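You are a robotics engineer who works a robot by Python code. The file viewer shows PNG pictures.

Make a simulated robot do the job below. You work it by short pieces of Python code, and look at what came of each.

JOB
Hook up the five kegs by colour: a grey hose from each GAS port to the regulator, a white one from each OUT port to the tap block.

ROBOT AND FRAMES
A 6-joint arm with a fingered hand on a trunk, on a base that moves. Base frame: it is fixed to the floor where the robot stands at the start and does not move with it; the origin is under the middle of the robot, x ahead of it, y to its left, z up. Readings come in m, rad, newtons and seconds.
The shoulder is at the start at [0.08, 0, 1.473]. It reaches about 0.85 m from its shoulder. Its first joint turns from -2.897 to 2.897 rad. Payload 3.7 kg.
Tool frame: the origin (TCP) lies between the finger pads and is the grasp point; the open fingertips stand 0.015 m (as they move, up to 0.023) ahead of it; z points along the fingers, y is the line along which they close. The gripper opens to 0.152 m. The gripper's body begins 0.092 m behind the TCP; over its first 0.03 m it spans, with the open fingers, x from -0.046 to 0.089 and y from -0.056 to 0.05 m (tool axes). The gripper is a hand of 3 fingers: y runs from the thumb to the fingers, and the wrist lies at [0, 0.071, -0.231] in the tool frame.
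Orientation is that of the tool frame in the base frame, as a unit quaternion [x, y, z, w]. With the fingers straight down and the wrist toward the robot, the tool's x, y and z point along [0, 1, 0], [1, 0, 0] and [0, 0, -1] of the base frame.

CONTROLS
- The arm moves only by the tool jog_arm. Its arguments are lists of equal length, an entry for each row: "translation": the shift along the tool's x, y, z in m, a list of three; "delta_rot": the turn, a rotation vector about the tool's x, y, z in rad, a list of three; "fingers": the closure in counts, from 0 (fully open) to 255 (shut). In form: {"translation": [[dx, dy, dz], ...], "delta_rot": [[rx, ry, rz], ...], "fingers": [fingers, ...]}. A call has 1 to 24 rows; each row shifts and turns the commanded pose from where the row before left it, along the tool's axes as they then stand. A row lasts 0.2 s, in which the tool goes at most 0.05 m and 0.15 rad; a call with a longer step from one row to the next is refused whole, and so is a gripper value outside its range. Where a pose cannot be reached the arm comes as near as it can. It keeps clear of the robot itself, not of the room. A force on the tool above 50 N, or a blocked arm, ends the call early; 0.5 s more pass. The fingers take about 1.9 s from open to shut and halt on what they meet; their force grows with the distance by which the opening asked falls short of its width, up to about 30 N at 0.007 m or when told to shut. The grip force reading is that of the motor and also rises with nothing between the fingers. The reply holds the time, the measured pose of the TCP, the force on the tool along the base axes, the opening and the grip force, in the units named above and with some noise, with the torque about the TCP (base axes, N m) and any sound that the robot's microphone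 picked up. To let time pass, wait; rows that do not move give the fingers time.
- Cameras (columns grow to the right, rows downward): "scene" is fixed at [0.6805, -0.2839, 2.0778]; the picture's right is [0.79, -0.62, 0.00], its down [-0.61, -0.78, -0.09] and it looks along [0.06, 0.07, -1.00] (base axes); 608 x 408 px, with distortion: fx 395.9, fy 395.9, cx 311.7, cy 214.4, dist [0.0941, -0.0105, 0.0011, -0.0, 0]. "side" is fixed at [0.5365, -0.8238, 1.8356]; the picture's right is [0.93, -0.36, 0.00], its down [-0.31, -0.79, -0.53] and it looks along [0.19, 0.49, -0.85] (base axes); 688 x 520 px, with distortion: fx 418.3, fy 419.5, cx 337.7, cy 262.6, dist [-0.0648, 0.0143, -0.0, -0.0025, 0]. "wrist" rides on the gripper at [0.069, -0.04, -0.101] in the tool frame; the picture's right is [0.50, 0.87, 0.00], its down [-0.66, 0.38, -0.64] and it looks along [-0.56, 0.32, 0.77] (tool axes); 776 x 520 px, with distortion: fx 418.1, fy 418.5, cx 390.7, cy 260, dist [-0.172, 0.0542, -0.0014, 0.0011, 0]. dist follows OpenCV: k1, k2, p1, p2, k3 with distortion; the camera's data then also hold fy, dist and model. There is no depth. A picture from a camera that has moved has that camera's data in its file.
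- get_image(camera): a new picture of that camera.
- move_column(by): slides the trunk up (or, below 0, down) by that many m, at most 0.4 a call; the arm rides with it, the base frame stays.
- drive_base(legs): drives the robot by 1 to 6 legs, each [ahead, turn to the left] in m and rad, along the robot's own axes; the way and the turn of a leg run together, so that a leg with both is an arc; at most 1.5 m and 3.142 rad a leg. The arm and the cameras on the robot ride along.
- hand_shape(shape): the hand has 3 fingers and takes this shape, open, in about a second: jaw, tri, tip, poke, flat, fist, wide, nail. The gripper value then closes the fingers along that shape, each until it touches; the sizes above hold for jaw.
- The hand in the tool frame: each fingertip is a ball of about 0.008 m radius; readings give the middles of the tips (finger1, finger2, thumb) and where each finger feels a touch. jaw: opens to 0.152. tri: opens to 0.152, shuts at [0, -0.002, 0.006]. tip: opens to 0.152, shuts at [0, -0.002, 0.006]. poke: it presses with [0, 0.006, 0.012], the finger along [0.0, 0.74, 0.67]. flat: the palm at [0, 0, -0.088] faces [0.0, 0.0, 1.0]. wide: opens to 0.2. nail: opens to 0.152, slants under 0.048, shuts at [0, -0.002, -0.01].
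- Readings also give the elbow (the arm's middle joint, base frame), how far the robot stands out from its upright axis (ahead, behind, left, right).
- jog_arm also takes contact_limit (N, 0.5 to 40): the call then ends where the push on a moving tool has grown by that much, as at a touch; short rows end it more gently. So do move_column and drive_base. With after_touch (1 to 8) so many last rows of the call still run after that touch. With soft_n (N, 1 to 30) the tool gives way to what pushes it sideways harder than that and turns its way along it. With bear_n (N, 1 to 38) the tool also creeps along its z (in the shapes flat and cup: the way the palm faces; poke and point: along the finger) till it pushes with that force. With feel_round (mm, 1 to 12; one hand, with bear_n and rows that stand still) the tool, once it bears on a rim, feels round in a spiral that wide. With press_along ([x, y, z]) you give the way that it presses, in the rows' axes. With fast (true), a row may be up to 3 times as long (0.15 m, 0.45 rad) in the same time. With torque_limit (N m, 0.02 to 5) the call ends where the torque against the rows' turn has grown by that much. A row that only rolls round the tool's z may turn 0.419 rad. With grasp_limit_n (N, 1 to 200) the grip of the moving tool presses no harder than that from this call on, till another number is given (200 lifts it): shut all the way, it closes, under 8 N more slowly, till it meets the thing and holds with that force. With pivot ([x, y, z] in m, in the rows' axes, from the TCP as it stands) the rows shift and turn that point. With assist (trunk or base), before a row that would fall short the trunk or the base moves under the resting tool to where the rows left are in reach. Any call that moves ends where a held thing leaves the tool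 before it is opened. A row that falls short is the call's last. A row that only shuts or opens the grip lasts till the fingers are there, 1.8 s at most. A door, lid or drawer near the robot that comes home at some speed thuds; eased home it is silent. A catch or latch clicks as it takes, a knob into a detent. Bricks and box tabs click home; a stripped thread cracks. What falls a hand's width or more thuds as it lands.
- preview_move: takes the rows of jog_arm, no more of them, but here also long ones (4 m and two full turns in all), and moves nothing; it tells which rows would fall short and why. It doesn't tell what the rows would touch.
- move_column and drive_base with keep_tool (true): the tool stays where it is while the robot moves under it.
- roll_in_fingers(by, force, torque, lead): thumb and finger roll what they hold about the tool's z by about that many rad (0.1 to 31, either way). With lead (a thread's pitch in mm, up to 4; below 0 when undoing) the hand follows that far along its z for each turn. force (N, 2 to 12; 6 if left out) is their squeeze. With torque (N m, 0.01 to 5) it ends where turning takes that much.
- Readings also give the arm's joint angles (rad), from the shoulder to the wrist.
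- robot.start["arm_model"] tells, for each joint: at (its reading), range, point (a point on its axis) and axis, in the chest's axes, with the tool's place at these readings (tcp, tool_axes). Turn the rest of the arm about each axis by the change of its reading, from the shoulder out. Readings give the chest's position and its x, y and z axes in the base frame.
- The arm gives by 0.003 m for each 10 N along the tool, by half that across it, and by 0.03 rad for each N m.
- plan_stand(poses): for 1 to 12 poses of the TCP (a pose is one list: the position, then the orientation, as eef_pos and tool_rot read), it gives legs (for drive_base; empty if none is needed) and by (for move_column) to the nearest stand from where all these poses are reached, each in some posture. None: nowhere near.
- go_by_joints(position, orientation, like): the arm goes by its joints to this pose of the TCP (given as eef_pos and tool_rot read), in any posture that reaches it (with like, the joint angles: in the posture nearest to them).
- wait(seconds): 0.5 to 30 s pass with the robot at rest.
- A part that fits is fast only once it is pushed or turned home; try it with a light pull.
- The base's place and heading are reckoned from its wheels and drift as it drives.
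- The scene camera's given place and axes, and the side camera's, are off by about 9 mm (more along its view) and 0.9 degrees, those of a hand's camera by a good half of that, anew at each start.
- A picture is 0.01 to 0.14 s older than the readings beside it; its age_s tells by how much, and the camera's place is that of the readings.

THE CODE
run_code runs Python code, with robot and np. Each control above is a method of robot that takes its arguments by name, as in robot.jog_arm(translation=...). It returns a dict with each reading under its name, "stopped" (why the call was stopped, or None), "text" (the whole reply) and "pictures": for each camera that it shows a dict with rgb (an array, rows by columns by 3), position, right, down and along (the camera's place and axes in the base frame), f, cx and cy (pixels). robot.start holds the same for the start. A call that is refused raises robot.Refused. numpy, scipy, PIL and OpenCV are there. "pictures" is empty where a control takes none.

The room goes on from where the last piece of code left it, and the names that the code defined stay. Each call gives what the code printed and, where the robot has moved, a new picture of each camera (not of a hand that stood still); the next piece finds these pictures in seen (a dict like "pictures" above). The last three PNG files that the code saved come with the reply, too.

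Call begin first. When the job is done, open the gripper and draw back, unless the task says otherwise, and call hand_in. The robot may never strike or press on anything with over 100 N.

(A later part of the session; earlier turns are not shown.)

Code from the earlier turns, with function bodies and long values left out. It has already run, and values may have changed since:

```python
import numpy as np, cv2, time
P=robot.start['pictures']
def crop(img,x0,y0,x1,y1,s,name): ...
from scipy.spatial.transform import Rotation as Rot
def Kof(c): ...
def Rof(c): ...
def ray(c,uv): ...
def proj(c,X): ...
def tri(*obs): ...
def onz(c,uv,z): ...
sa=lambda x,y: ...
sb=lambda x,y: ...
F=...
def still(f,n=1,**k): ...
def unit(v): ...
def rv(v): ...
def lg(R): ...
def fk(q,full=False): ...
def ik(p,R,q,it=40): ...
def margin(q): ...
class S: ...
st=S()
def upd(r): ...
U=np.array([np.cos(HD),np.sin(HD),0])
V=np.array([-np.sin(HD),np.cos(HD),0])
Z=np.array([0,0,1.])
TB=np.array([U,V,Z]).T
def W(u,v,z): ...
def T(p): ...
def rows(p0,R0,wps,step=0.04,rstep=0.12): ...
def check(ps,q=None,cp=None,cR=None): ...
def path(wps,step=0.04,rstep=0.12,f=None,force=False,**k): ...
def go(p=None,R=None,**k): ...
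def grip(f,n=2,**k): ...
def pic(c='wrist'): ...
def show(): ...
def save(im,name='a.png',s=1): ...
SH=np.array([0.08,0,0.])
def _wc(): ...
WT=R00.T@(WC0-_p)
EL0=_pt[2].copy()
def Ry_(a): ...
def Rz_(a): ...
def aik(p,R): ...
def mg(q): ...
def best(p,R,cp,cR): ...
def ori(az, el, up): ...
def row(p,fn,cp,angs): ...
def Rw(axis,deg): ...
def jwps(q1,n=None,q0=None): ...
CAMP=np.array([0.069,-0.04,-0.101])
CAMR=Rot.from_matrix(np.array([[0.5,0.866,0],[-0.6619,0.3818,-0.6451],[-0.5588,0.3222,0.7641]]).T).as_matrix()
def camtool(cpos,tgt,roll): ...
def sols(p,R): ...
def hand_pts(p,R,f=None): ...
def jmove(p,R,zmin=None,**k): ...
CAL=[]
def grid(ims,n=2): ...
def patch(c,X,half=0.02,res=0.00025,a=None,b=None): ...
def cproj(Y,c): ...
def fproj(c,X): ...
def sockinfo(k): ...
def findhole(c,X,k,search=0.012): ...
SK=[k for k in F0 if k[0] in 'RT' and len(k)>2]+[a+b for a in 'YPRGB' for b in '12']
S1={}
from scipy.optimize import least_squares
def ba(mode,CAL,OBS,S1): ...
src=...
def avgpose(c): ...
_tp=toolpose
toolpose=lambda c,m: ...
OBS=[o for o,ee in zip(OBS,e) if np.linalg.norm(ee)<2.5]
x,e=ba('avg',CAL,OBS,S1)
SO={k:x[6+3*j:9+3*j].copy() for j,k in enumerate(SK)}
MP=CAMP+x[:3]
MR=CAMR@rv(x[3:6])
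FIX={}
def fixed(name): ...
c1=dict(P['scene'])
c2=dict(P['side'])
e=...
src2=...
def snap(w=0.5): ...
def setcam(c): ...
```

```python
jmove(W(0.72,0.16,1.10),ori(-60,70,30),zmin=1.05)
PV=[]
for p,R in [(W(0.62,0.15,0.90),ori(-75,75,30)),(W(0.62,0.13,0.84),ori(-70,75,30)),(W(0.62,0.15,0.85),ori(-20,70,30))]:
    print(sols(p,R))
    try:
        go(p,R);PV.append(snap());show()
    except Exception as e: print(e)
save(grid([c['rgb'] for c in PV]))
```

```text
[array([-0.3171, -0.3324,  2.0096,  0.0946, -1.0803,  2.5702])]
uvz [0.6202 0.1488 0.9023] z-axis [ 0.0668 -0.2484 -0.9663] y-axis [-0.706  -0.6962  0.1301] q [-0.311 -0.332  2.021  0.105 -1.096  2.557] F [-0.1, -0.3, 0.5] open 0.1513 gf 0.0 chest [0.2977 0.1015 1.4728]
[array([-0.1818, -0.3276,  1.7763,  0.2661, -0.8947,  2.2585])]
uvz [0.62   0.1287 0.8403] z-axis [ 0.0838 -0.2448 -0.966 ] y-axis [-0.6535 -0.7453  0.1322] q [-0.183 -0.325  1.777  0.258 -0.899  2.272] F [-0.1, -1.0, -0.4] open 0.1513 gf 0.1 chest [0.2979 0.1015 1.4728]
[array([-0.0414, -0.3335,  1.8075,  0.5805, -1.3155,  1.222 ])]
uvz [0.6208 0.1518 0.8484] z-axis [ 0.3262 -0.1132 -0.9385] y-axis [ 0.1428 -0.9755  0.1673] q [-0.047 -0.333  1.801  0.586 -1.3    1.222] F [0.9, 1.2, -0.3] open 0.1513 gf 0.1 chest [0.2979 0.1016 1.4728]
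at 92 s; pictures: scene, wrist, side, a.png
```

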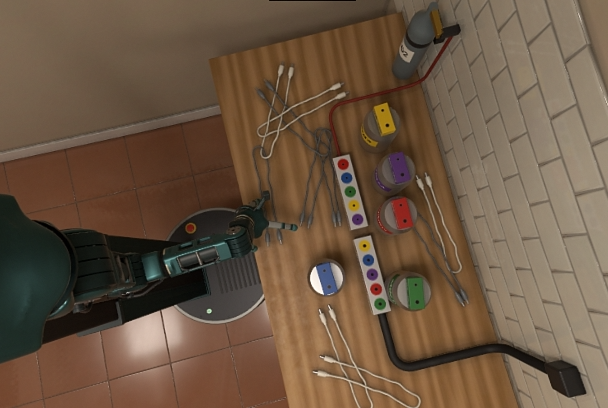

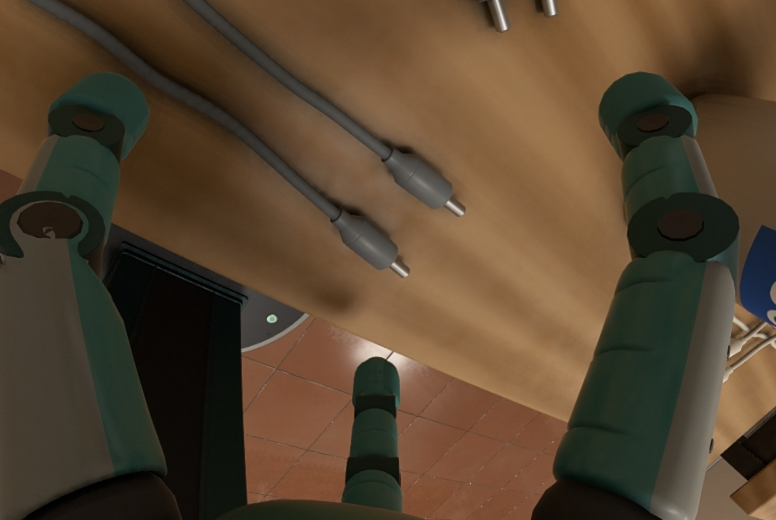

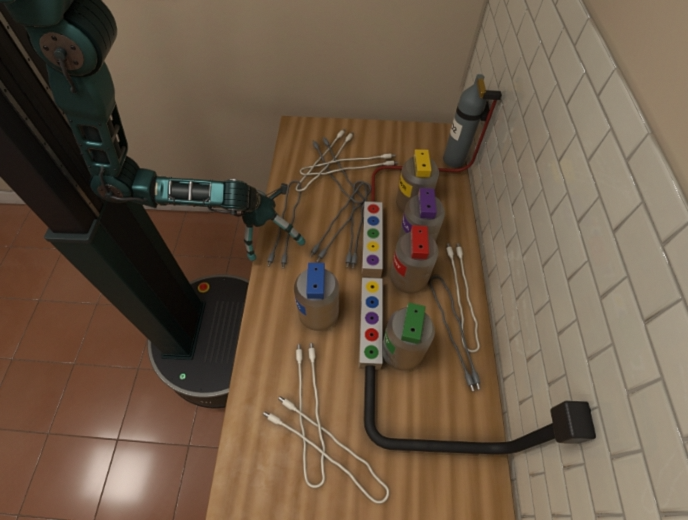

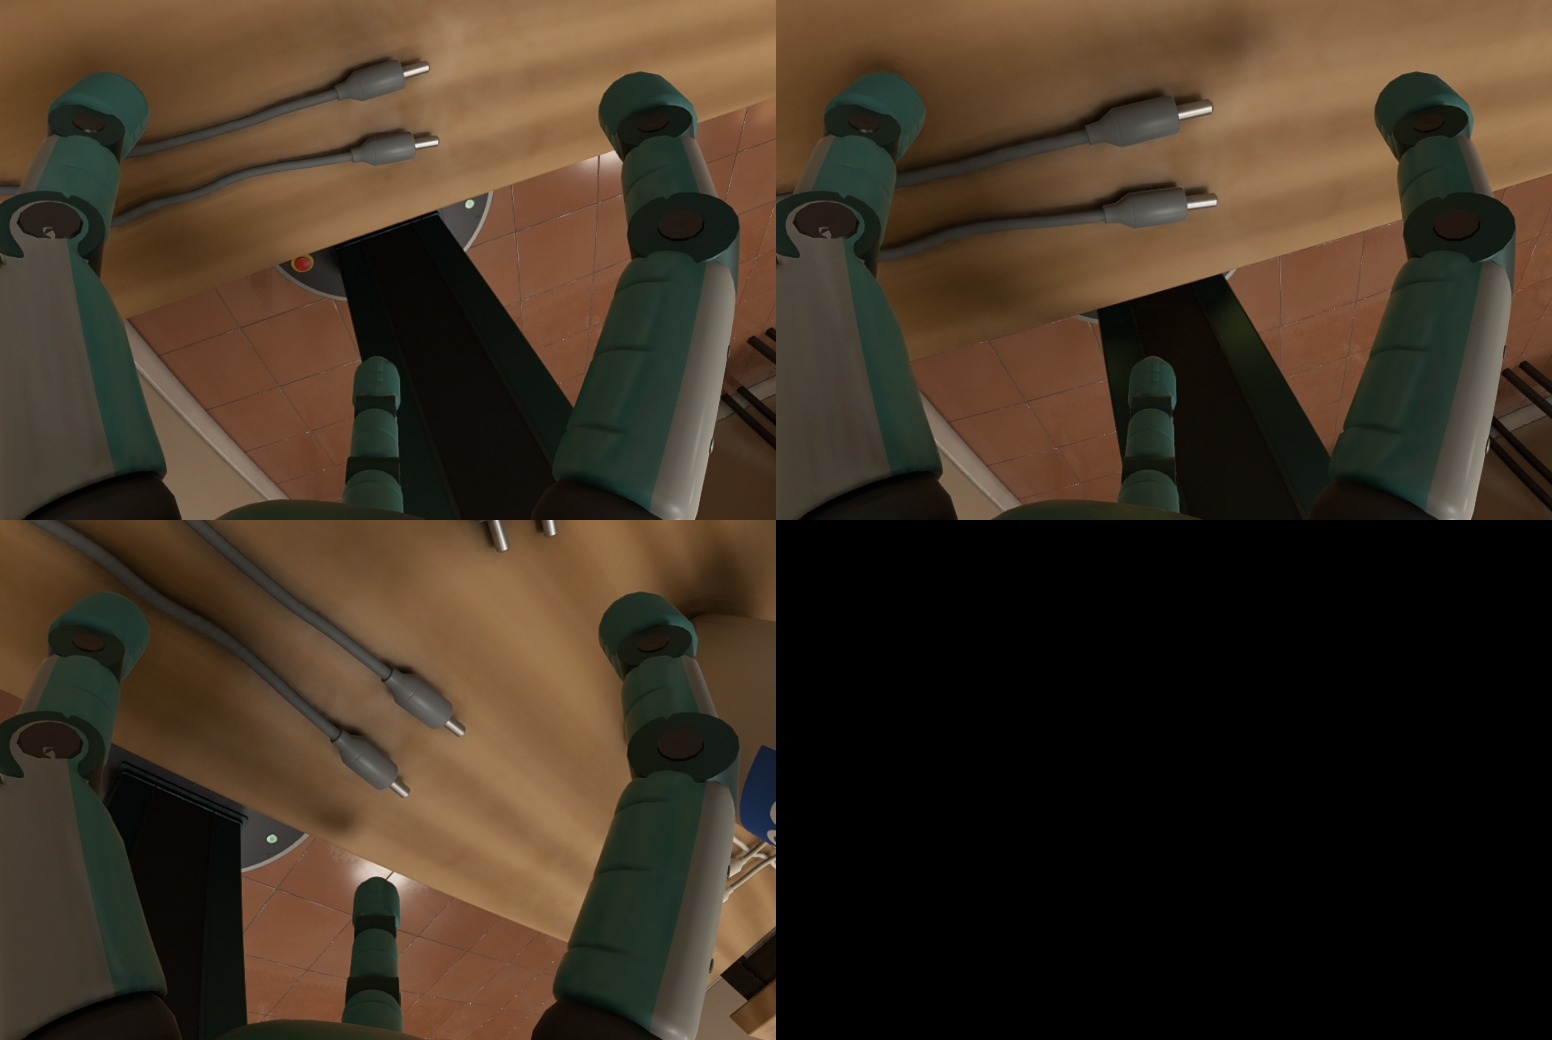

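```python
tipA,e1=tri((PV[0],(429,67)),(PV[1],(436,106)),(PV[2],(462,212)))
bakA,e2=tri((PV[0],(338,91)),(PV[1],(312,133)),(PV[2],(389,155)))
tipB,e3=tri((PV[0],(438,141)),(PV[1],(441,200)),(PV[2],(406,274)))
bakB,e4=tri((PV[0],(353,154)),(PV[1],(328,212)),(PV[2],(338,217)))
print(T(tipA),T(bakA),T(tipB),T(bakB),e1,e2,e3,e4,np.linalg.norm(tipA-bakA),np.linalg.norm(tipB-bakB))
def axview(c,tip,d,res=0.0001,half=0.035):
    X=tip-d*0.025;b=unit(np.cross(d,X-c['position']))
    im,g=patch(c,X,half,res,d,b);im=im[200:-200].copy()
    for k in range(-5,55,5):
        x=int((half+0.025-k/1000)/res);cv2.line(im,(x,0),(x,12),(255,255,0));cv2.putText(im,str(k),(x-6,26),0,0.4,(255,255,0))
    for k in range(-10,11,5):
        y=int((half+k/1000)/res)-200;cv2.line(im,(0,y),(15,y),(255,255,0))
    return im
save(grid([axview(PV[1],tipA,unit(tipA-bakA)),axview(PV[1],tipB,unit(tipB-bakB)),axview(PV[2],tipA,unit(tipA-bakA)),axview(PV[2],tipB,unit(tipB-bakB))]))
```

```text
[0.6417 0.0869 0.7872] [0.6435 0.1382 0.7866] [0.5985 0.0903 0.7872] [0.6071 0.1409 0.7866] 0.0007798288779095919 0.00015558104056032063 0.0008328369389766792 0.00041374319849404856 0.05132356448223749 0.05130390345849212
at 92 s; pictures: a.png
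```

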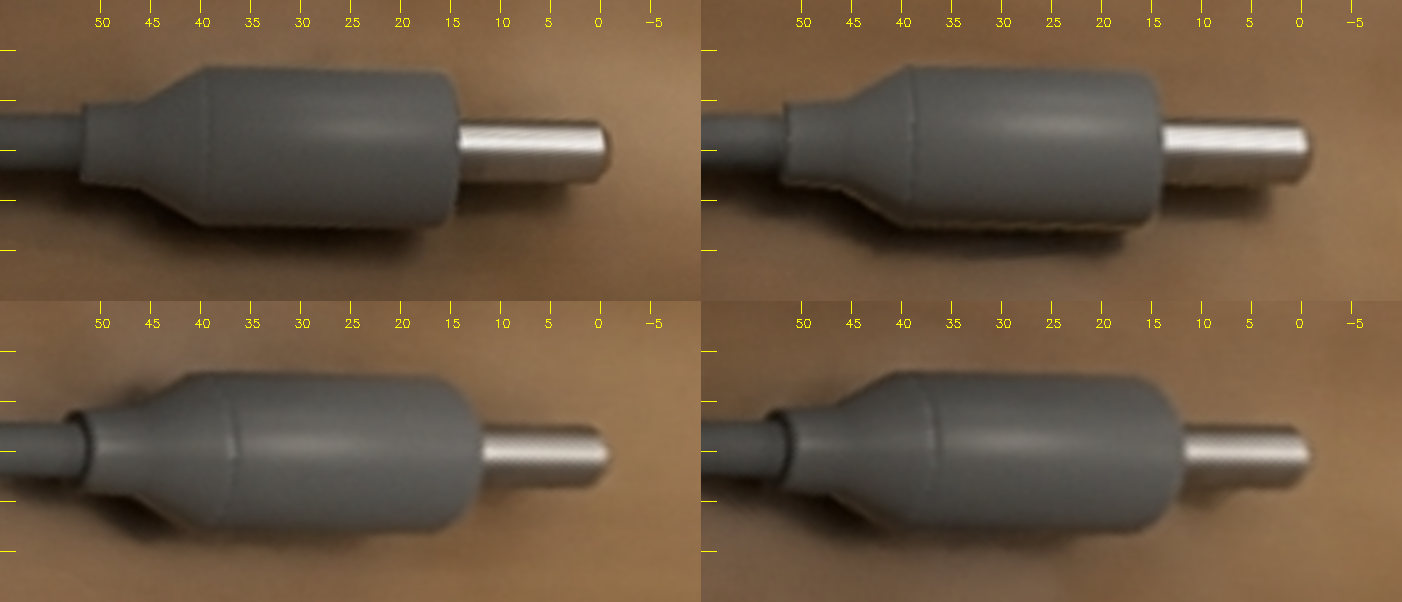

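```python
CT=dict(P['wrist']);CT['position']=MP;CT['right'],CT['down'],CT['along']=MR.T
def onplane(c,uv,X,n):
    o,d=ray(c,uv);return o+d*((np.array(X)-o)@n)/(d@n)
for nm,uv,x in (('pip220',(170,235),0.0095),('dip220',(296,208),0.008),('pip0',(50,218),0.0095),('dip0',(86,123),0.008),('pipnail',(883-776,747-520),0.0095),('dipnail',(1022-776,714-520),0.008)):
    print(nm,onplane(CT,uv,[x,0,0],np.array([1.,0,0])))
grip(190);c=snap();im=c['rgb'].copy()
def drawball(im,c,X,r,col=(255,255,0)):
    d=unit(X-c['position']);a=unit(np.cross(d,[0.3,0.2,1]));b=np.cross(d,a);t=np.linspace(0,6.283,40)[:,None]
    uv=fproj(c,X+r*(np.cos(t)*a+np.sin(t)*b));cv2.polylines(im,[np.round(uv*16).astype(np.int32)],True,col,1,cv2.LINE_AA,4)
tips=np.mean([robot.wait(seconds=0.5)['fingertips'] for i in range(4)],0);print(tips)
for t in tips: drawball(im,CT,t,0.008)
save(im[100:420,80:680],s=2.2)
```

```text
pip220 [ 0.0095 -0.051  -0.0407]
dip220 [ 0.008  -0.0275 -0.0117]
pip0 [ 0.0095 -0.0712 -0.0487]
dip0 [ 0.008  -0.083  -0.0156]
pipnail [ 0.0095 -0.062  -0.0453]
dipnail [ 0.008  -0.0409 -0.0152]
[[ 0.0239  0.0146  0.0064]
 [-0.024   0.0144  0.0059]
 [ 0.0005 -0.0271  0.0064]]
at 98 s; pictures: scene, wrist, side, a.png
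```

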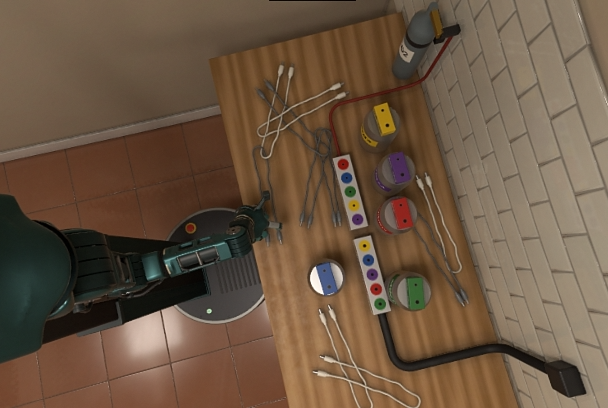

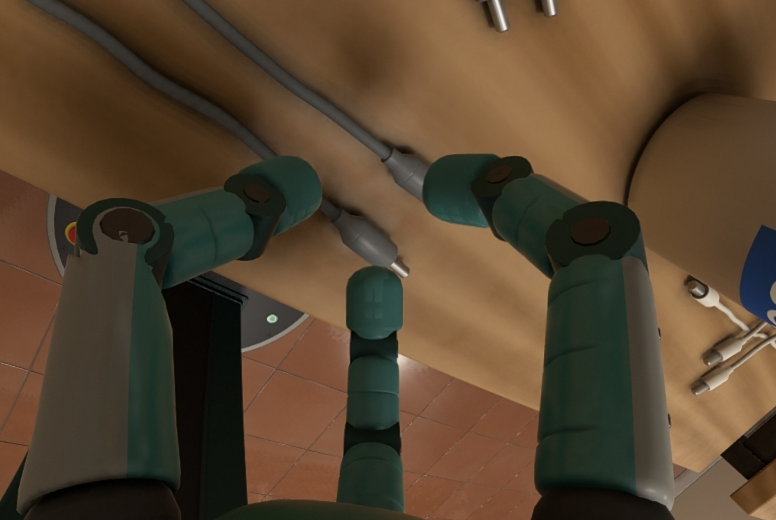

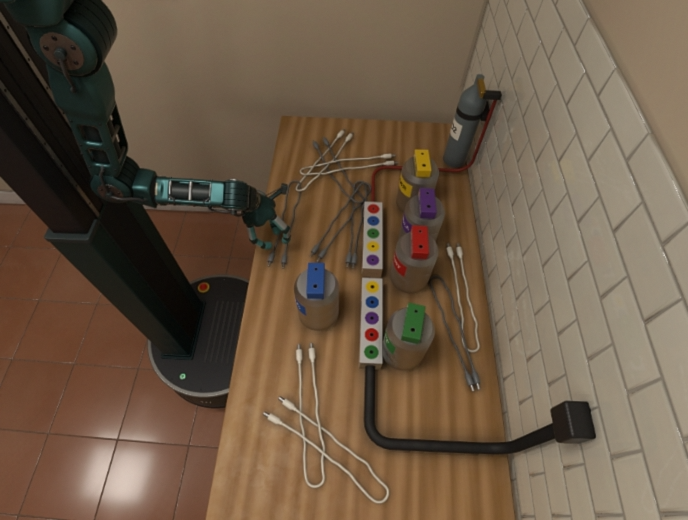

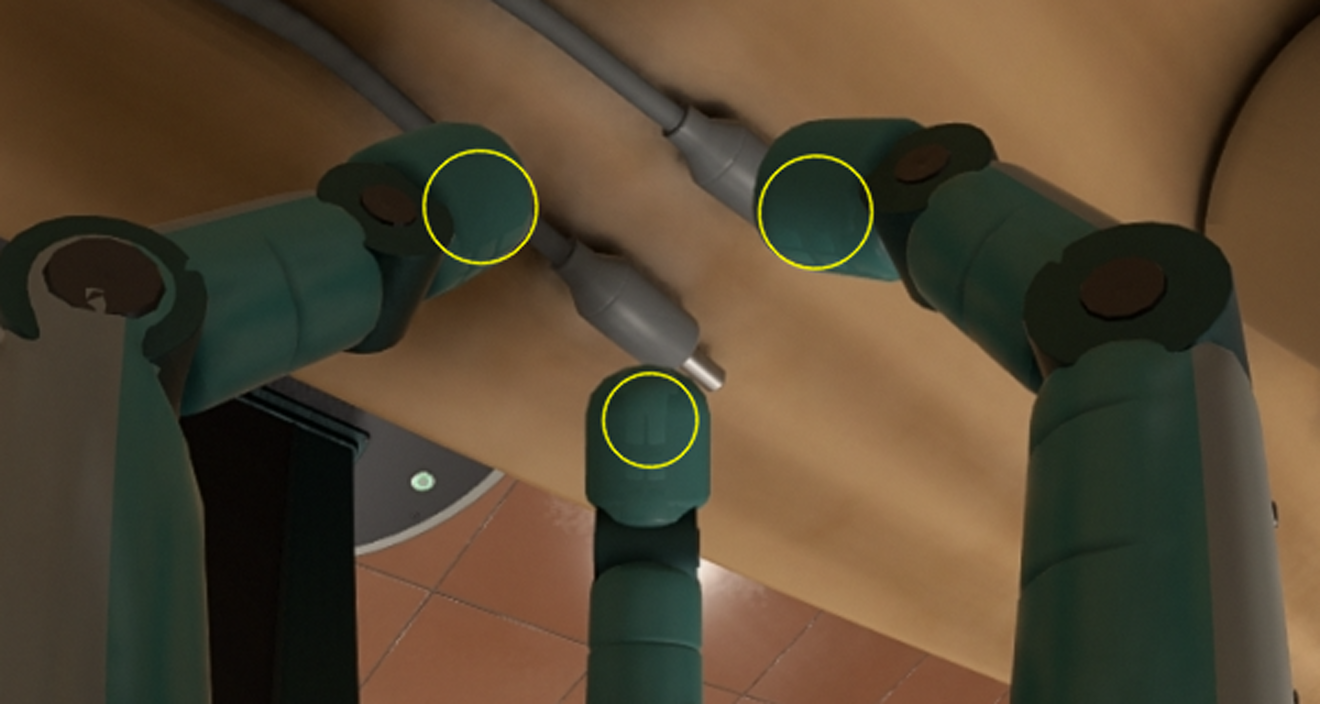

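```python
src=r'''
ZT=0.779
def hand_sph(f):
    r=0.008+0.076*(1-f/255);k=(r-0.017)/0.067;out=[]
    for a in (30,150,270):
        d=np.array([np.cos(np.radians(a)),np.sin(np.radians(a)),0])
        ch=[(r+0.0015,0.006,0.0095),(0.0275+0.0555*k,-0.0117-0.004*k,0.010),(0.051+0.02*k,-0.041-0.008*k,0.012),(0.04,-0.095,0.016)]
        for j,t in [(0,0),(1,0),(1,.5),(2,0),(2,.33),(2,.66),(2,1)]:
            e=np.array(ch[j])*(1-t)+np.array(ch[j+1])*t;out.append([*(d*e[0]+[0,0,e[1]]),e[2]])
    out+=[[0,0,-0.12,0.047],[0,0.025,-0.17,0.042],[*(MP-0.012*MR[:,2]),0.022],[0.045,-0.025,-0.13,0.02],[*WT,0.048]]
    return np.array(out)
def env_dist(X,table=True):
    X=X@TB;d=[];nm=[]
    def box(c,h,ang=0):
        Y=X-c
        if ang: Y=Y@Rz_(-ang)
        q=np.abs(Y)-h;return np.linalg.norm(np.maximum(q,0),axis=1)+np.minimum(q.max(1),0)
    def cyl(c,r,z1):
        a=np.hypot(X[:,0]-c[0],X[:,1]-c[1])-r;b=X[:,2]-z1;return np.hypot(np.maximum(a,0),np.maximum(b,0))+np.minimum(np.maximum(a,b),0)
    if table: d.append(box(np.array([0.9,0,ZT-0.03]),np.array([0.344,0.77,0.03])));nm.append('table')
    d.append(UW-X[:,0]);nm.append('wall')
    for k in 'YPRGB':
        a,b=T(SO[k+'1']),T(SO[k+'2']);c=(a+b)/2;ang=np.arctan2(-(a-b)[0],(a-b)[1])
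        d+=[np.minimum(cyl(c,KR,KZ),cyl(c,KR-0.011,0.947)),box(np.array([c[0],c[1],0.96]),np.array([0.02,0.042,0.0155]),ang)];nm+=['keg'+k,'head'+k]
    for k in ('Rgreen','Tpurple'):
        c=T(SO[k]);d.append(box(np.array([c[0],c[1],0.805]),np.array([0.025,0.12,0.0265])));nm.append('block')
    d.append(cyl(CO2,0.05,1.2));nm.append('co2')
    d.append(box(np.array([0.897,-0.28,0.79]),np.array([0.014,0.09,0.03])));nm.append('pipe')
    d.append(box(np.array([1.06,-0.375,0.79]),np.array([0.17,0.02,0.03])));nm.append('pipe')
    d.append(box(np.array([1.22,-0.375,0.95]),np.array([0.04,0.03,0.2])));nm.append('pipe')
    return np.array(d),nm
def clear(p,R,f,q=None,cp=None,cR=None,skip=0,table=True):
    H=hand_sph(f)
    if skip: H=H[H[:,2]<-0.02]
    X=p+H[:,:3]@R.T;r=H[:,3]
    if q is not None:
        cp=st.cp if cp is None else cp; cR=st.cR if cR is None else cR
        el=cp+cR@(SH+Rz_(q[0])@Ry_(q[1])@(EL0-SH));w=p+R@WT;sh=cp+cR@SH
        X=np.vstack([X,[el+(w-el)*t for t in (0,.25,.5,.75)],[(el+sh)/2]]);r=np.r_[r,0.068,0.055,0.045,0.045,0.06]
    d,nm=env_dist(X,table);d=d-r;i,j=np.unravel_index(d.argmin(),d.shape)
    return d[i,j],nm[i],int(j)
'''
exec(src);open('lib4.py','w').write(src)
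KR=0.055;KZ=0.925;UW=1.225;CO2=np.array([1.185,0.6])
def poly(im,c,X,col=(255,255,0),closed=True,s=1,off=(0,0)):
    uv=(fproj(c,X)-off+0.5)*s-0.5;cv2.polylines(im,[np.round(uv*16).astype(np.int32)],closed,col,1,cv2.LINE_AA,4)
def drawenv(c,s=1):
    im=cv2.resize(c['rgb'],None,fx=s,fy=s,interpolation=cv2.INTER_CUBIC);t=np.linspace(0,6.283,40)[:,None];circ=np.cos(t)*U+np.sin(t)*V
    for k in 'YPRGB':
        m=(SO[k+'1']+SO[k+'2'])/2;m[2]=0
        for r,z in((KR,ZT),(KR,KZ),(KR-0.011,0.947)): poly(im,c,m+r*circ+z*Z,s=s)
    poly(im,c,np.array([W(UW,v,ZT) for v in np.linspace(-0.5,0.7,20)]),closed=False,s=s)
    for z in(ZT,1.2): poly(im,c,W(*CO2,z)+0.05*circ,s=s)
    return im
save(drawenv(c2,2.4)[150:1100,600:1450],'a.png');save(drawenv(CAL[1],1.6),'b.png')
```

```text
at 98 s; pictures: a.png, b.png
```

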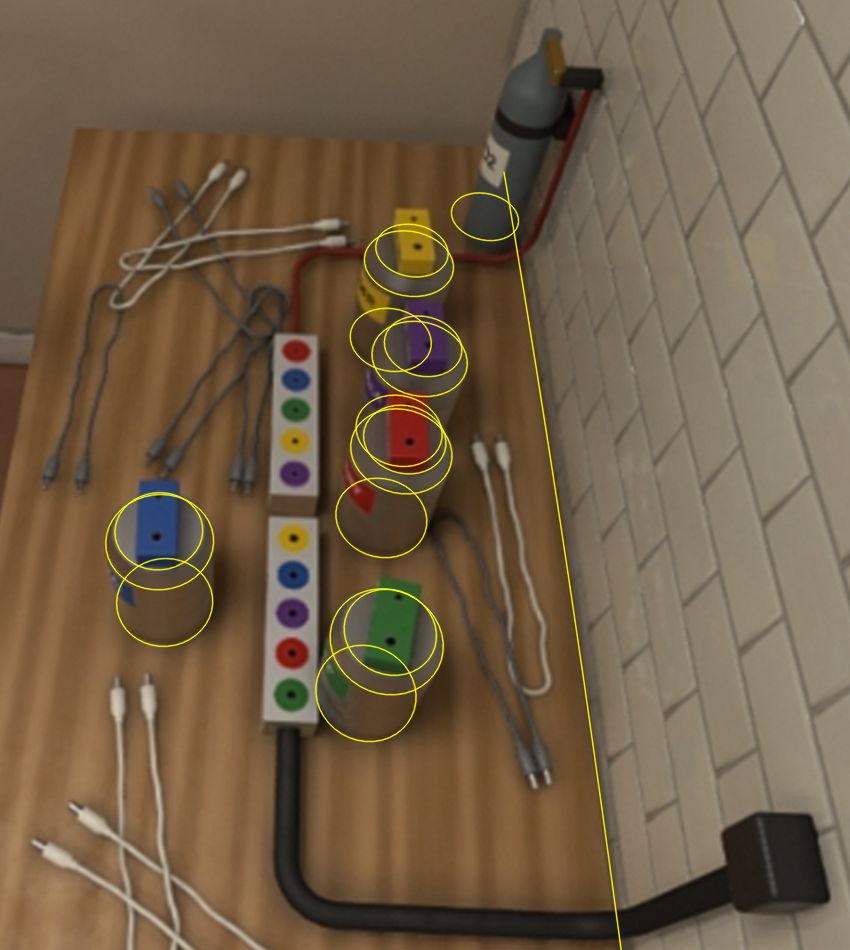

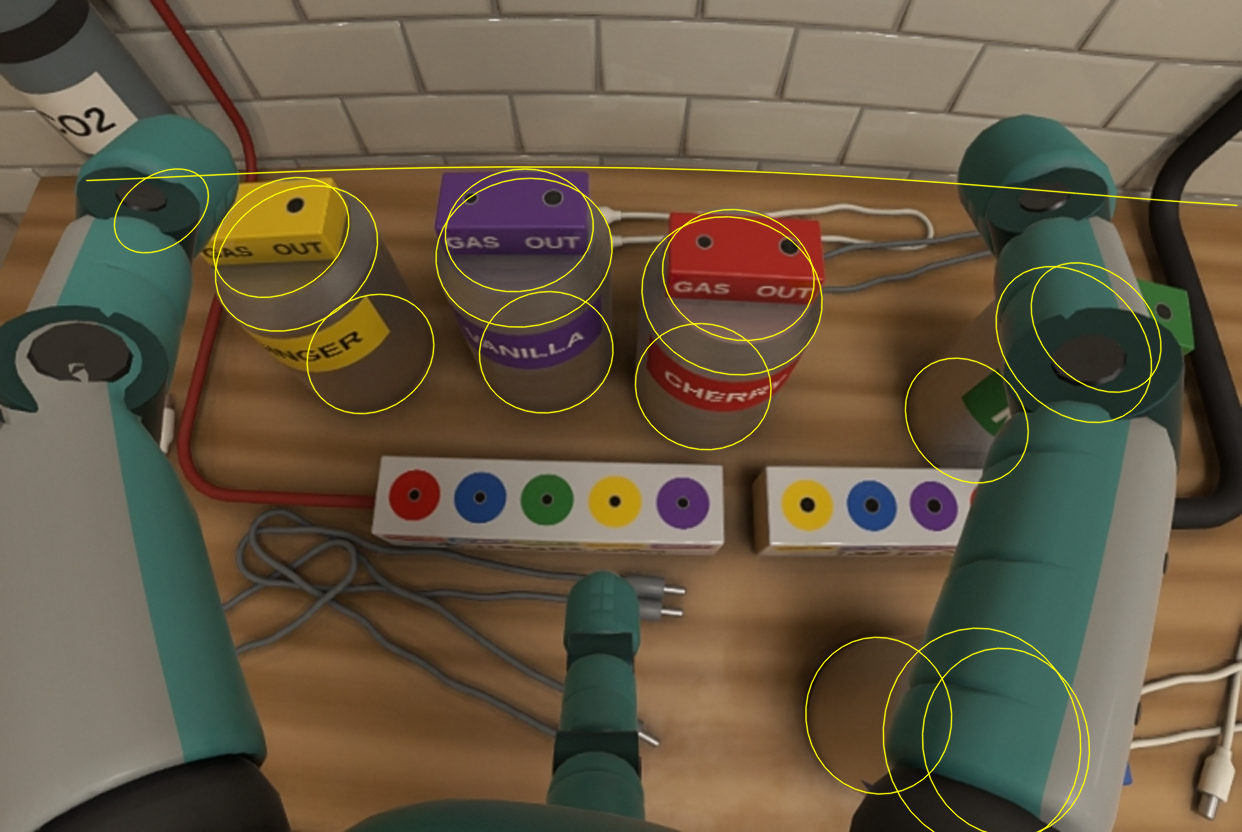

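```python
CO2=np.array([1.195,0.585])
phis=list(range(-180,180,15));print('        ',' '.join('%4d'%a for a in phis))
for k in SK[:10]:
    print('%8s'%k,' '.join('%4d'%(1000*clear(SO[k]+0.024*Z,ori(a,90,30),205,skip=1)[0]) for a in phis))
def neg(p,R,cp,cR):
    s=aik(cR.T@(p-cp),cR.T@R)
    return s[1] if s else None
def mg2(q): return -1 if q is None else min(mg(q),-q[4]-0.2)
for el in (30,35):
  print('el',el)
  for bv in (-0.1,0,0.1,0.2,0.3,0.4):
    for bz in (1.47,1.37,1.27):
        o=''
        for bu in (0.1,0.2,0.3,0.4):
            cp=W(bu,bv,bz);p=W(0.642,0.125,0.80);R=ori(-92,el,30);q=neg(p,R,cp,TB)
            o+=' | --------------------' if mg2(q)<0.05 else ' | m%.2f q7 %5.2f c%.3f'%(mg2(q),q[5],clear(p,R,200,q,cp,TB,skip=1)[0])
        print('%5.1f %.2f'%(bv,bz),o)
```

```text
-180 -165 -150 -135 -120 -105  -90  -75  -60  -45  -30  -15    0   15   30   45   60   75   90  105  120  135  150  165
    Rred   40   39   36   39   32   16    9    7   17    3    5    8   22   31   29   32   40   39   36   39   38   31   29   32
   Rblue   39   31   23   19   21   22    6    1    2    5   23   19   21   29   39   39   39   31   23   19   21   29   39   39
  Rgreen   39   37   31   22   16    6    3    7    1    0    6   22   17   17   24   34   39   37   31   22   17   17   24   34
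 Ryellow   18   10    8   12   11    1   -9  -19    0    5    4   11   21   29   29   29   18   10    8   12   21   29   29   29
 Rpurple   18    5   -4   -8   -6    1  -10  -20  -23  -21   -4   -8   -6    1   13   25   18    5   -4   -8   -6    1   13   25
 Tyellow   17   29   36   29   17    9    6    9    4  -19  -14    0    6    9    6    9   17   29   36   29   17    9    6    9
   Tblue   21   21   27   12    2   -9   -4   18   21   21    5    0   11   24   36   26   21   21   27   13    3    3   10   26
 Tpurple   -4  -11  -10   -4   -2  -19  -27  -26   -4  -11  -10   -4    6   19   18    5   -4  -11  -10   -4    5   10   18    5
    Tred   -3  -16  -27  -32  -28  -18  -26  -26  -26  -24  -27  -32  -28  -18   -6    5   -3  -16  -27  -32  -28  -18   -6    5
  Tgreen   -4    6   -2  -14  -25  -30  -27  -17  -27  -27  -27  -16  -25  -30  -27  -17   -4    6   -2  -14  -25  -30  -27  -17
el 30
 -0.1 1.47  | -------------------- | -------------------- | -------------------- | --------------------
 -0.1 1.37  | -------------------- | -------------------- | -------------------- | m0.27 q7 -2.48 c0.005
 -0.1 1.27  | -------------------- | m0.08 q7 -2.81 c0.005 | m0.07 q7 -2.93 c0.005 | --------------------
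  0.0 1.47  | -------------------- | -------------------- | -------------------- | --------------------
  0.0 1.37  | -------------------- | -------------------- | m0.18 q7 -2.83 c0.005 | m0.27 q7 -2.70 c0.005
  0.0 1.27  | -------------------- | -------------------- | -------------------- | --------------------
  0.1 1.47  | -------------------- | -------------------- | m0.22 q7 -2.54 c0.005 | m0.51 q7 -2.49 c0.005
  0.1 1.37  | -------------------- | -------------------- | -------------------- | m0.18 q7 -2.82 c0.005
  0.1 1.27  | m0.07 q7  2.93 c0.005 | m0.11 q7  2.89 c0.005 | -------------------- | --------------------
  0.2 1.47  | -------------------- | -------------------- | m0.20 q7 -2.80 c0.005 | m0.35 q7 -2.66 c0.005
  0.2 1.37  | -------------------- | -------------------- | -------------------- | --------------------
  0.2 1.27  | m0.29 q7  2.71 c0.005 | m0.32 q7  2.68 c0.005 | m0.23 q7  2.77 c0.005 | --------------------
  0.3 1.47  | -------------------- | -------------------- | -------------------- | m0.05 q7 -2.95 c0.005
  0.3 1.37  | m0.10 q7  2.90 c0.005 | m0.28 q7  2.72 c0.005 | m0.28 q7  2.72 c0.005 | m0.15 q7  2.85 c0.005
  0.3 1.27  | m0.51 q7  2.49 c0.005 | m0.58 q7  2.42 c0.005 | m0.54 q7  2.44 c0.005 | m0.36 q7  2.56 c0.005
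  0.4 1.47  | -------------------- | -------------------- | m0.07 q7  2.93 c0.005 | --------------------
  0.4 1.37  | m0.27 q7  2.73 c0.005 | m0.46 q7  2.38 c0.005 | m0.42 q7  2.18 c0.005 | m0.28 q7  1.69 c0.005
  0.4 1.27  | m0.73 q7  2.26 c0.005 | m0.81 q7  2.12 c0.005 | m0.59 q7  1.98 c0.005 | m0.41 q7  1.64 c0.005
el 35
 -0.1 1.47  | -------------------- | -------------------- | -------------------- | --------------------
 -0.1 1.37  | -------------------- | -------------------- | m0.10 q7 -2.54 c0.008 | m0.35 q7 -2.54 c0.008
 -0.1 1.27  | -------------------- | m0.07 q7 -2.94 c0.008 | m0.05 q7 -2.95 c0.008 | --------------------
  0.0 1.47  | -------------------- | -------------------- | -------------------- | m0.29 q7 -2.34 c0.008
  0.0 1.37  | -------------------- | m0.14 q7 -2.86 c0.008 | m0.14 q7 -2.86 c0.008 | m0.28 q7 -2.71 c0.008
  0.0 1.27  | -------------------- | -------------------- | -------------------- | --------------------
  0.1 1.47  | -------------------- | -------------------- | m0.33 q7 -2.67 c0.008 | m0.47 q7 -2.53 c0.008
  0.1 1.37  | -------------------- | -------------------- | -------------------- | m0.17 q7 -2.83 c0.008
  0.1 1.27  | m0.12 q7  2.88 c0.008 | m0.14 q7  2.86 c0.008 | -------------------- | --------------------
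  0.2 1.47  | -------------------- | m0.21 q7 -2.77 c0.008 | m0.09 q7 -2.91 c0.008 | m0.29 q7 -2.71 c0.008
  0.2 1.37  | -------------------- | m0.09 q7  2.91 c0.008 | -------------------- | --------------------
  0.2 1.27  | m0.34 q7  2.66 c0.008 | m0.36 q7  2.64 c0.008 | m0.27 q7  2.73 c0.008 | --------------------
  0.3 1.47  | -------------------- | -------------------- | -------------------- | --------------------
  0.3 1.37  | m0.25 q7  2.75 c0.008 | m0.39 q7  2.61 c0.008 | m0.40 q7  2.60 c0.008 | m0.34 q7  2.67 c0.008
  0.3 1.27  | m0.57 q7  2.43 c0.008 | m0.63 q7  2.37 c0.008 | m0.48 q7  2.37 c0.008 | m0.30 q7  2.42 c0.008
  0.4 1.47  | -------------------- | -------------------- | m0.10 q7  2.42 c0.008 | --------------------
  0.4 1.37  | m0.38 q7  2.50 c0.008 | m0.51 q7  2.24 c0.008 | m0.49 q7  2.03 c0.008 | m0.40 q7  1.53 c0.008
  0.4 1.27  | m0.79 q7  2.20 c0.008 | m0.83 q7  2.07 c0.008 | m0.55 q7  1.91 c0.008 | m0.36 q7  1.57 c0.008
at 98 s; pictures: none, as the robot has not moved
```

```python
src=r'''
def fkw(q,cp=None,cR=None):
    cp=st.cp if cp is None else cp; cR=st.cR if cR is None else cR
    p,R=fk(q);return cp+cR@p,cR@R
def selfok(p,R,f):
    H=hand_sph(f);X=(p+H[:,:3]@R.T-st.cp)@st.cR
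    return (np.hypot(np.maximum(X[:,0]-0.0,0),np.maximum(np.abs(X[:,1])-0.12,0))-H[:,3]).min()>0.10
def qok(q,c=0.02,zlow=None):
    if mg2(q)<0.02: return False
    p,R=fkw(q)
    if zlow is not None:
        H=hand_sph(st.f)
        if ((p+H[:,:3]@R.T)[:,2]-H[:,3]).min()<zlow: return False
    return clear(p,R,st.f,q)[0]>c and selfok(p,R,st.f)
def segok(a,b,c,zlow=None):
    n=int(np.abs(b-a).max()/0.06)+2
    return all(qok(a+(b-a)*t,c,zlow) for t in np.linspace(0,1,n)[1:])
def jplan(qg,c=0.025,zlow=None,tries=1500):
    q0=st.q.copy();rng=np.random.default_rng(0)
    if segok(q0,qg,c,zlow): return [qg]
    best=None
    for it in range(tries):
        k=1 if it<tries//3 else 2
        ts=[0.5] if k==1 else [0.25,0.75]
        ms=[q0+(qg-q0)*(t+rng.uniform(-.2,.2))+rng.normal(size=6)*np.array([.25,.3,.4,.4,.35,.2])*rng.uniform(.3,1.3) for t in ts]
        L=[q0]+ms+[qg]
        cost=sum(np.linalg.norm((b-a)*[2,2,1.5,1,1,.5]) for a,b in zip(L,L[1:]))
        if best is not None and cost>best[0]: continue
        if all(qok(m,c,zlow) for m in ms) and all(segok(a,b,c,zlow) for a,b in zip(L,L[1:])):
            best=(cost,L[1:])
        if best is not None and it%250==249: break
    if best is None: raise Exception('no plan')
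    return best[1]
def free(p,R,c=0.025,zlow=None):
    qg=neg(p,R,st.cp,st.cR)
    if mg2(qg)<0.02: raise Exception('goal out of reach %s'%qg)
    if not qok(qg,c,zlow): raise Exception('goal not clear %s'%(clear(p,R,st.f,qg),))
    L=[st.q]+jplan(qg,c,zlow);wp=[]
    for a,b in zip(L,L[1:]): wp+=jwps(b,q0=a)
    wp[-1]=(p,R)
    return path(wp,step=0.05,rstep=0.15)
def azof(d): d=T(d);return np.degrees(np.arctan2(d[1],d[0]))
def pickpose(tip,d,el=35,s=0.033,f=200,up=30,h=0.0):
    # the two lower fingertips come down beside the plug at s from the pin's tip, h above the table
    R=ori(azof(d),el,up);r=0.008+0.076*(1-f/255)+0.0015
    a=np.radians(up);low=-0.5*r*np.array([np.cos(a),np.sin(a),0])+[0,0,0.006]
    dh=unit([d[0],d[1],0]);X=tip-s*dh;X[2]=ZT+0.0095+h
    return X-R@low,R
'''
exec(src);open('lib4.py','a').write(src)
dA=unit(tipA-bakA)
p,R=pickpose(tipA,dA,35,f=200,h=0.035);print(T(p),neg(p,R,st.cp,st.cR))
go(st.p+0.06*Z)
grip(170)
free(p,R,c=0.02);c=snap();show()
```

```text
[0.6428 0.1173 0.8375] [-0.7309  0.0551  1.1113 -0.8593 -1.1963 -2.8565]
uvz [0.6429 0.1195 0.838 ] z-axis [-0.0288 -0.8205 -0.571 ] y-axis [-0.8738 -0.2568  0.413 ] q [-0.737  0.063  1.103 -0.857 -1.203 -2.857] F [0.0, -0.1, 0.4] open 0.0508 gf 0.1 chest [0.2978 0.1015 1.4728]
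at 109 s; pictures: scene, wrist, side
```

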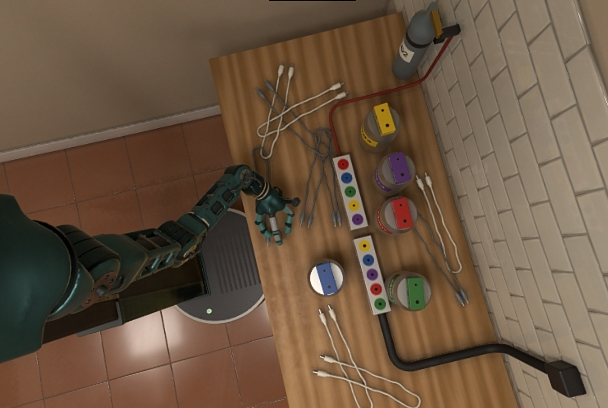

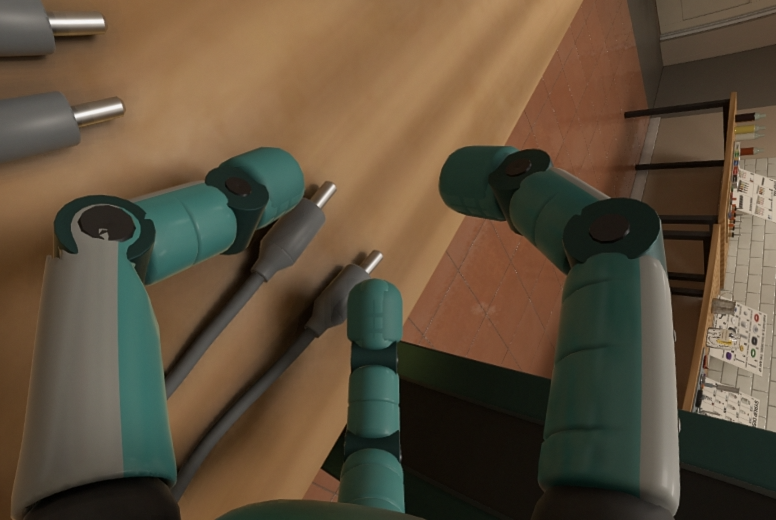

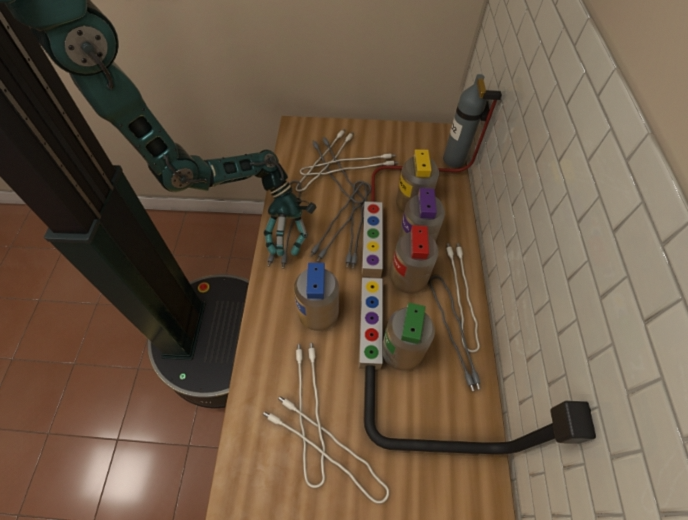

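```python
src=r'''
def prof(kind):
    rp=0.0031 if kind=='g' else PINW
    return [[(0,rp-0.0008),(0.0008,rp),(0.0155,rp)],[(0.0152,0.0066),(0.0165,0.0076),(0.040,0.008),(0.046,0.0042)],[(0.046,0.0042),(0.0525,0.004)]]
_t=np.linspace(0,2*np.pi,32,endpoint=False)
def frame(d):
    a=np.cross(d,[0.31,0.57,0.76]);a/=np.linalg.norm(a);return a,np.cross(d,a)
def inside(h,X,tol=0.3):
    e=np.roll(h,-1,0)-h;n=np.stack([e[:,1],-e[:,0]],1)/(np.linalg.norm(e,axis=1)[:,None]+1e-9)
    return (((X[:,None]-h[None])*n[None]).sum(2)<-tol).all(1)
def sil(c,tip,d,kind,sp=3.0):
    a,b=frame(d);ci=np.cos(_t)[:,None]*a+np.sin(_t)[:,None]*b;Rc=c.get('Rc');Rc=Rof(c) if Rc is None else Rc;parts=[]
    for pr in prof(kind):
        X=np.vstack([tip-s*d+r*ci for s,r in pr]);uv=cproj((X-c['position'])@Rc,c)
        i=cv2.convexHull(uv.astype(np.float32),returnPoints=False)[:,0];h=uv[i];H=X[i]
        if np.sum(h[:,0]*np.roll(h[:,1],-1)-h[:,1]*np.roll(h[:,0],-1))<0: h=h[::-1];H=H[::-1]
        parts.append((h,H))
    out=[]
    for j,(h,H) in enumerate(parts):
        e=np.roll(h,-1,0)-h;E=np.roll(H,-1,0)-H;L=np.linalg.norm(e,axis=1)+1e-9;cs=np.r_[0,np.cumsum(L)]
        t=np.arange(0,cs[-1],sp);k=np.searchsorted(cs,t,'right')-1;f=((t-cs[k])/L[k])[:,None]
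        x=h[k]+f*e[k];X=H[k]+f*E[k];n=np.stack([e[k,1],-e[k,0]],1)/L[k][:,None]
        ok=np.ones(len(x),bool)
        for jj,(h2,_) in enumerate(parts):
            if jj!=j: ok&=~inside(h2,x,-0.3)
        if j==2:
            ax=cproj((np.array([tip-0.05*d,tip-0.06*d])-c['position'])@Rc,c);ok&=n@unit(ax[1]-ax[0])<0.5
        out.append(np.c_[x,n,X,np.full(len(x),j)][ok])
    return np.vstack(out)
def feats(c):
    if 'pn' in c: return
    im=cv2.GaussianBlur(c['rgb'].astype(np.float32),(0,0),0.7);s=im.sum(2)+12
    a=(im[...,0]-im[...,2])/s;g=(im[...,1]-im[...,0])/s
    teal=np.clip((g-0.03)/0.05,0,1)
    sat=(im.max(2)-im.min(2))/s
    c['pn']=(np.clip((0.21-sat)/0.13,0,1)*(1-teal)).astype(np.float32);c['teal']=cv2.dilate(teal.astype(np.float32),np.ones((3,3)));c['li']=np.log(s).astype(np.float32);c['Rc']=Rof(c)
def samp(im,x):
    x=np.asarray(x,np.float32);sh=x.shape[:-1];x=x.reshape(1,-1,2)
    return cv2.remap(im,x[...,0],x[...,1],cv2.INTER_LINEAR).reshape(sh)
def edge(c,x,n,w=1.3):
    pi,po=samp(c['pn'],x-w*n),samp(c['pn'],x+w*n)
    return np.maximum(pi-po,0)+np.minimum(np.abs(samp(c['li'],x-w*n)-samp(c['li'],x+w*n))*1.2,0.7)*np.minimum(pi,po)
def pscore(c,tip,d,kind,w=2.0):
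    S=sil(c,tip,d,kind);x,n=S[:,:2],S[:,2:4];wt=np.where(S[:,7]==1,1,1.6)
    pi=samp(c['pn'],x-w*n);t=samp(c['teal'],x-w*n)
    return (wt*(edge(c,x,n,w)+0.5*(pi-1)*(1-0.85*t))).sum()/wt.sum()
def icp(cs,x0,pose,kind,prior=None,rads=(5,3,2,2,1.5)):
    x0=np.array(x0,float)
    for rad in rads:
        D=[]
        for c in cs:
            tip,d=pose(x0,c);S=sil(c,tip,d,kind,2.0);x,n=S[:,:2],S[:,2:4];o=np.arange(-rad,rad+.01,0.25)
            e=edge(c,x[:,None]+o[None,:,None]*n[:,None],np.broadcast_to(n[:,None],(len(x),len(o),2)));k=(e*(1-0.3*(o/rad)**2)).argmax(1);v=e[np.arange(len(x)),k]
            ok=(v>0.25)&(samp(c['teal'],x-2.5*n)<0.3)&(k>0)&(k<len(o)-1)
            D.append((c,(x+o[k][:,None]*n)[ok],n[ok],S[ok,4:7]-tip,d,np.sqrt(v[ok])))
        def res(xx):
            out=[]
            for c,y,n,X,d0,w in D:
                tip,d=pose(xx,c);Rr=rv(np.cross(d0,d))
                out.append(w*((cproj((tip+X@Rr.T-c['position'])@c['Rc'],c)-y)*n).sum(1))
            if prior: out.append(prior(xx))
            return np.concatenate(out)
        s=least_squares(res,x0,loss='soft_l1',f_scale=0.7,x_scale='jac',max_nfev=12);x0=s.x
    return x0,np.sqrt(np.mean(np.minimum(s.fun**2,4))),len(s.fun)
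def rsearch(fn,x0,sig,n=250,it=5,seed=0):
    rng=np.random.default_rng(seed);sig=np.array(sig,float);X=x0+rng.normal(size=(n,len(x0)))*sig;X[0]=x0;v=np.array([fn(x) for x in X])
    for k in range(it):
        o=np.argsort(-v)[:8];X=X[o];v=v[o];sig=sig*0.5
        Y=X[rng.integers(0,8,n//3)]+rng.normal(size=(n//3,len(x0)))*sig;X=np.vstack([X,Y]);v=np.r_[v,[fn(y) for y in Y]]
    return X[v.argmax()],v.max()
def lying(cs,tip,d,kind,sig=0.003,freez=False):
    cs=cs if isinstance(cs,list) else [cs]
    for c in cs: feats(c)
    def pose(x,c=None):
        dd=np.array([np.cos(x[2])*np.cos(x[4]),np.sin(x[2])*np.cos(x[4]),np.sin(x[4])]);return np.array([x[0],x[1],x[3]])+0.028*dd,dd
    m=tip-0.028*d;z0=m[2] if freez else ZT+0.008;x0=np.array([m[0],m[1],np.arctan2(d[1],d[0]),z0,np.arcsin(d[2]) if freez else 0])
    x,v=rsearch(lambda x:np.mean([pscore(c,*pose(x),kind) for c in cs]),x0,[sig,sig,0.08,0.002*freez,0.08*freez],n=150,it=4)
    x,e,n=icp(cs,x,pose,kind,lambda x:np.array([(x[3]-z0)/(0.005 if freez else 0.00005),x[4]/(0.3 if freez else 0.003)]))
    t2,d2=pose(x);print('lying fit score %.2f rms %.2f n %d tip'%(v,e,n),T(t2),'az %.1f el %.1f'%(azof(d2),np.degrees(x[4])),'moved',np.round(T(t2-tip)*1000,1))
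    return t2,d2
def overlay(c,tip,d,kind,s=3,half=110,extra=None):
    S=sil(c,tip,d,kind,2.5);m=np.round(fproj(c,tip-0.022*d)).astype(int);x0=int(np.clip(m[0]-half,0,776-2*half));y0=int(np.clip(m[1]-half,0,520-2*half))
    im=cv2.resize(c['rgb'][y0:y0+2*half,x0:x0+2*half],None,fx=s,fy=s,interpolation=cv2.INTER_CUBIC)
    im=(255*(im/255.)**0.8).astype(np.uint8)
    for x in S[:,:2]:
        u=np.round((x-[x0,y0]+.5)*s-.5).astype(int);cv2.circle(im,(int(u[0]),int(u[1])),1,(255,255,0),-1)
    for X in (extra or []): poly(im,c,X,(255,0,255),s=s,off=(x0,y0))
    return im
'''
exec(src);open('lib5.py','w').write(src)
PINW=0.0042
t0=time.time()
tipA,dA=lying(c,tipA,dA,'g');print(time.time()-t0)
tB,dB=lying(c,tipB,unit(tipB-bakB),'g')
t_,d_=lying(PV[1],tipA,dA,'g')
save(grid([overlay(c,tipA,dA,'g'),overlay(PV[1],t_,d_,'g')]))
```

```text
lying fit score 0.44 rms 0.30 n 92 tip [0.6416 0.0871 0.787 ] az -90.7 el -0.0 moved [-0.2  0.2 -0.2]
1.2177321910858154
lying fit score 0.35 rms 0.32 n 73 tip [0.5947 0.09   0.787 ] az -102.8 el -0.0 moved [-3.8 -0.3 -0.2]
lying fit score 0.61 rms 0.38 n 145 tip [0.6418 0.0868 0.787 ] az -90.7 el -0.0 moved [ 0.3 -0.2 -0. ]
at 109 s; pictures: a.png
```

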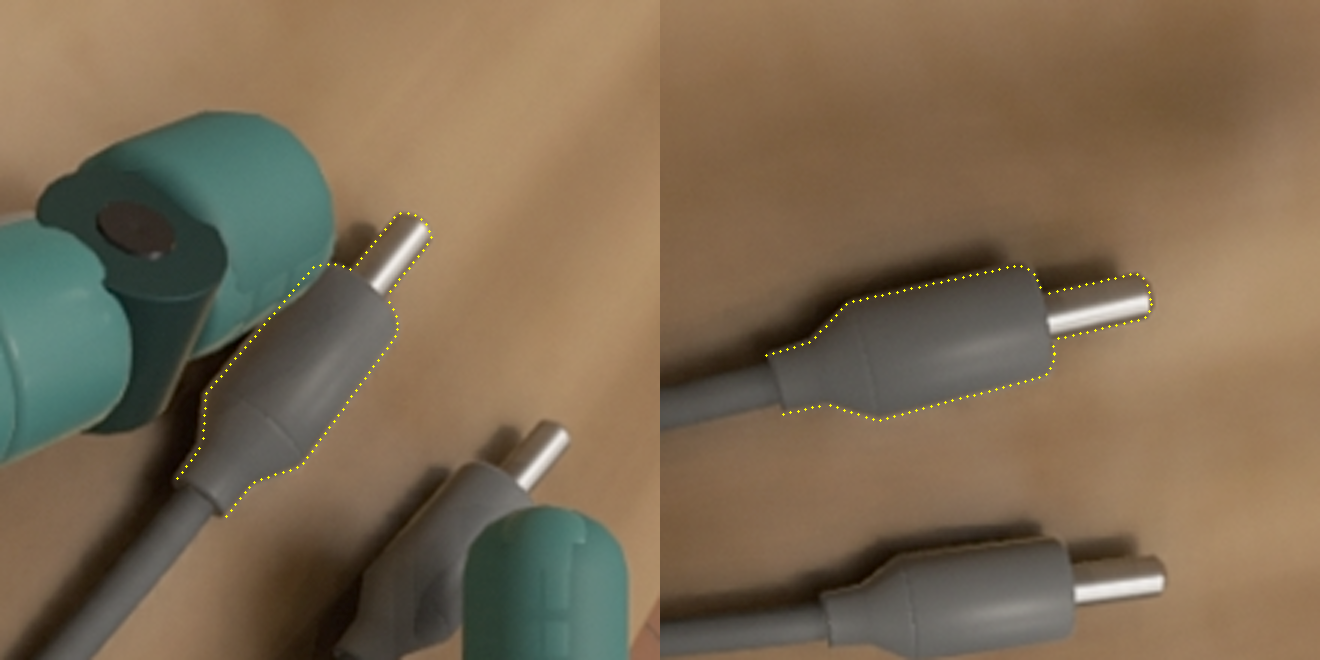

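```python
grip(203)
p,R=pickpose(tipA,dA,35,f=203,h=0.006);go(p,R,step=0.015);c=snap();show()
p,R=pickpose(tipA,dA,35,f=203,h=-0.004);r=go(p,R,step=0.001,contact_limit=2.5);show();print(r['text'])
c=snap();print(T(c['p']),T(pickpose(tipA,dA,35,f=203,h=0)[0]),st.r['mean force'])
```

```text
uvz [0.6448 0.1172 0.8107] z-axis [-0.0089 -0.815  -0.5795] y-axis [-0.8654 -0.2841  0.4128] q [-0.728  0.105  0.93  -0.902 -1.089 -2.766] F [2.1, 0.7, 6.8] open 0.0293 gf 0.0 chest [0.2975 0.1019 1.4728]
STOPPED: stopped in row 4: the force on the tool changed by as much as was asked; the commanded pose now lies on the row's line, as far along as the tool got
uvz [0.6468 0.1197 0.8094] z-axis [-0.0112 -0.8154 -0.5788] y-axis [-0.8663 -0.2812  0.4128] q [-0.731  0.122  0.901 -0.908 -1.086 -2.754] F [0.6, 0.2, 0.0] open 0.0307 gf 0.0 chest [0.2979 0.1014 1.4726]
time: 113.8
eef_pos: [0.6394, -0.1544, 0.8094]
tool_rot: [0.658, -0.597, 0.137, 0.438]
wrist_force: [0.6, 0.2, 0.0]
wrist_torque: [-0.02, 0.01, -0.01]
opening: 0.0307
grip_force: 0.0
shape: jaw
fingertips: [[0.0206, 0.0122, 0.0058], [-0.0253, 0.0155, 0.0078], [0.0, -0.0237, 0.0059]]
joint angles: [-0.731, 0.122, 0.0, 0.901, -0.908, -1.086, -2.754]
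elbow: [0.4581, -0.0383, 1.1378]
joints allow a turn about the tool's z of: [0.524, -0.175]
trunk travel left (down, up): [-0.833, 0.007]
robot x, y, heading: [0.3175, -0.0296, -0.427]
stands out: [0.448, 0.268, 0.304, 0.304]
chest position: [0.3134, -0.0289, 1.4726]
chest axes: [[0.9117, -0.4109, -0.0001], [0.4109, 0.9117, 0.0001], [0.0001, -0.0001, 1.0]]
stopped in row 4: the force on the tool changed by as much as was asked; the commanded pose now lies on the row's line, as far along as the tool got
[0.6471 0.1198 0.8096] [0.642  0.1178 0.8022] [-0.12, 0.06, 0.4]
at 114 s; pictures: scene, wrist, side
```

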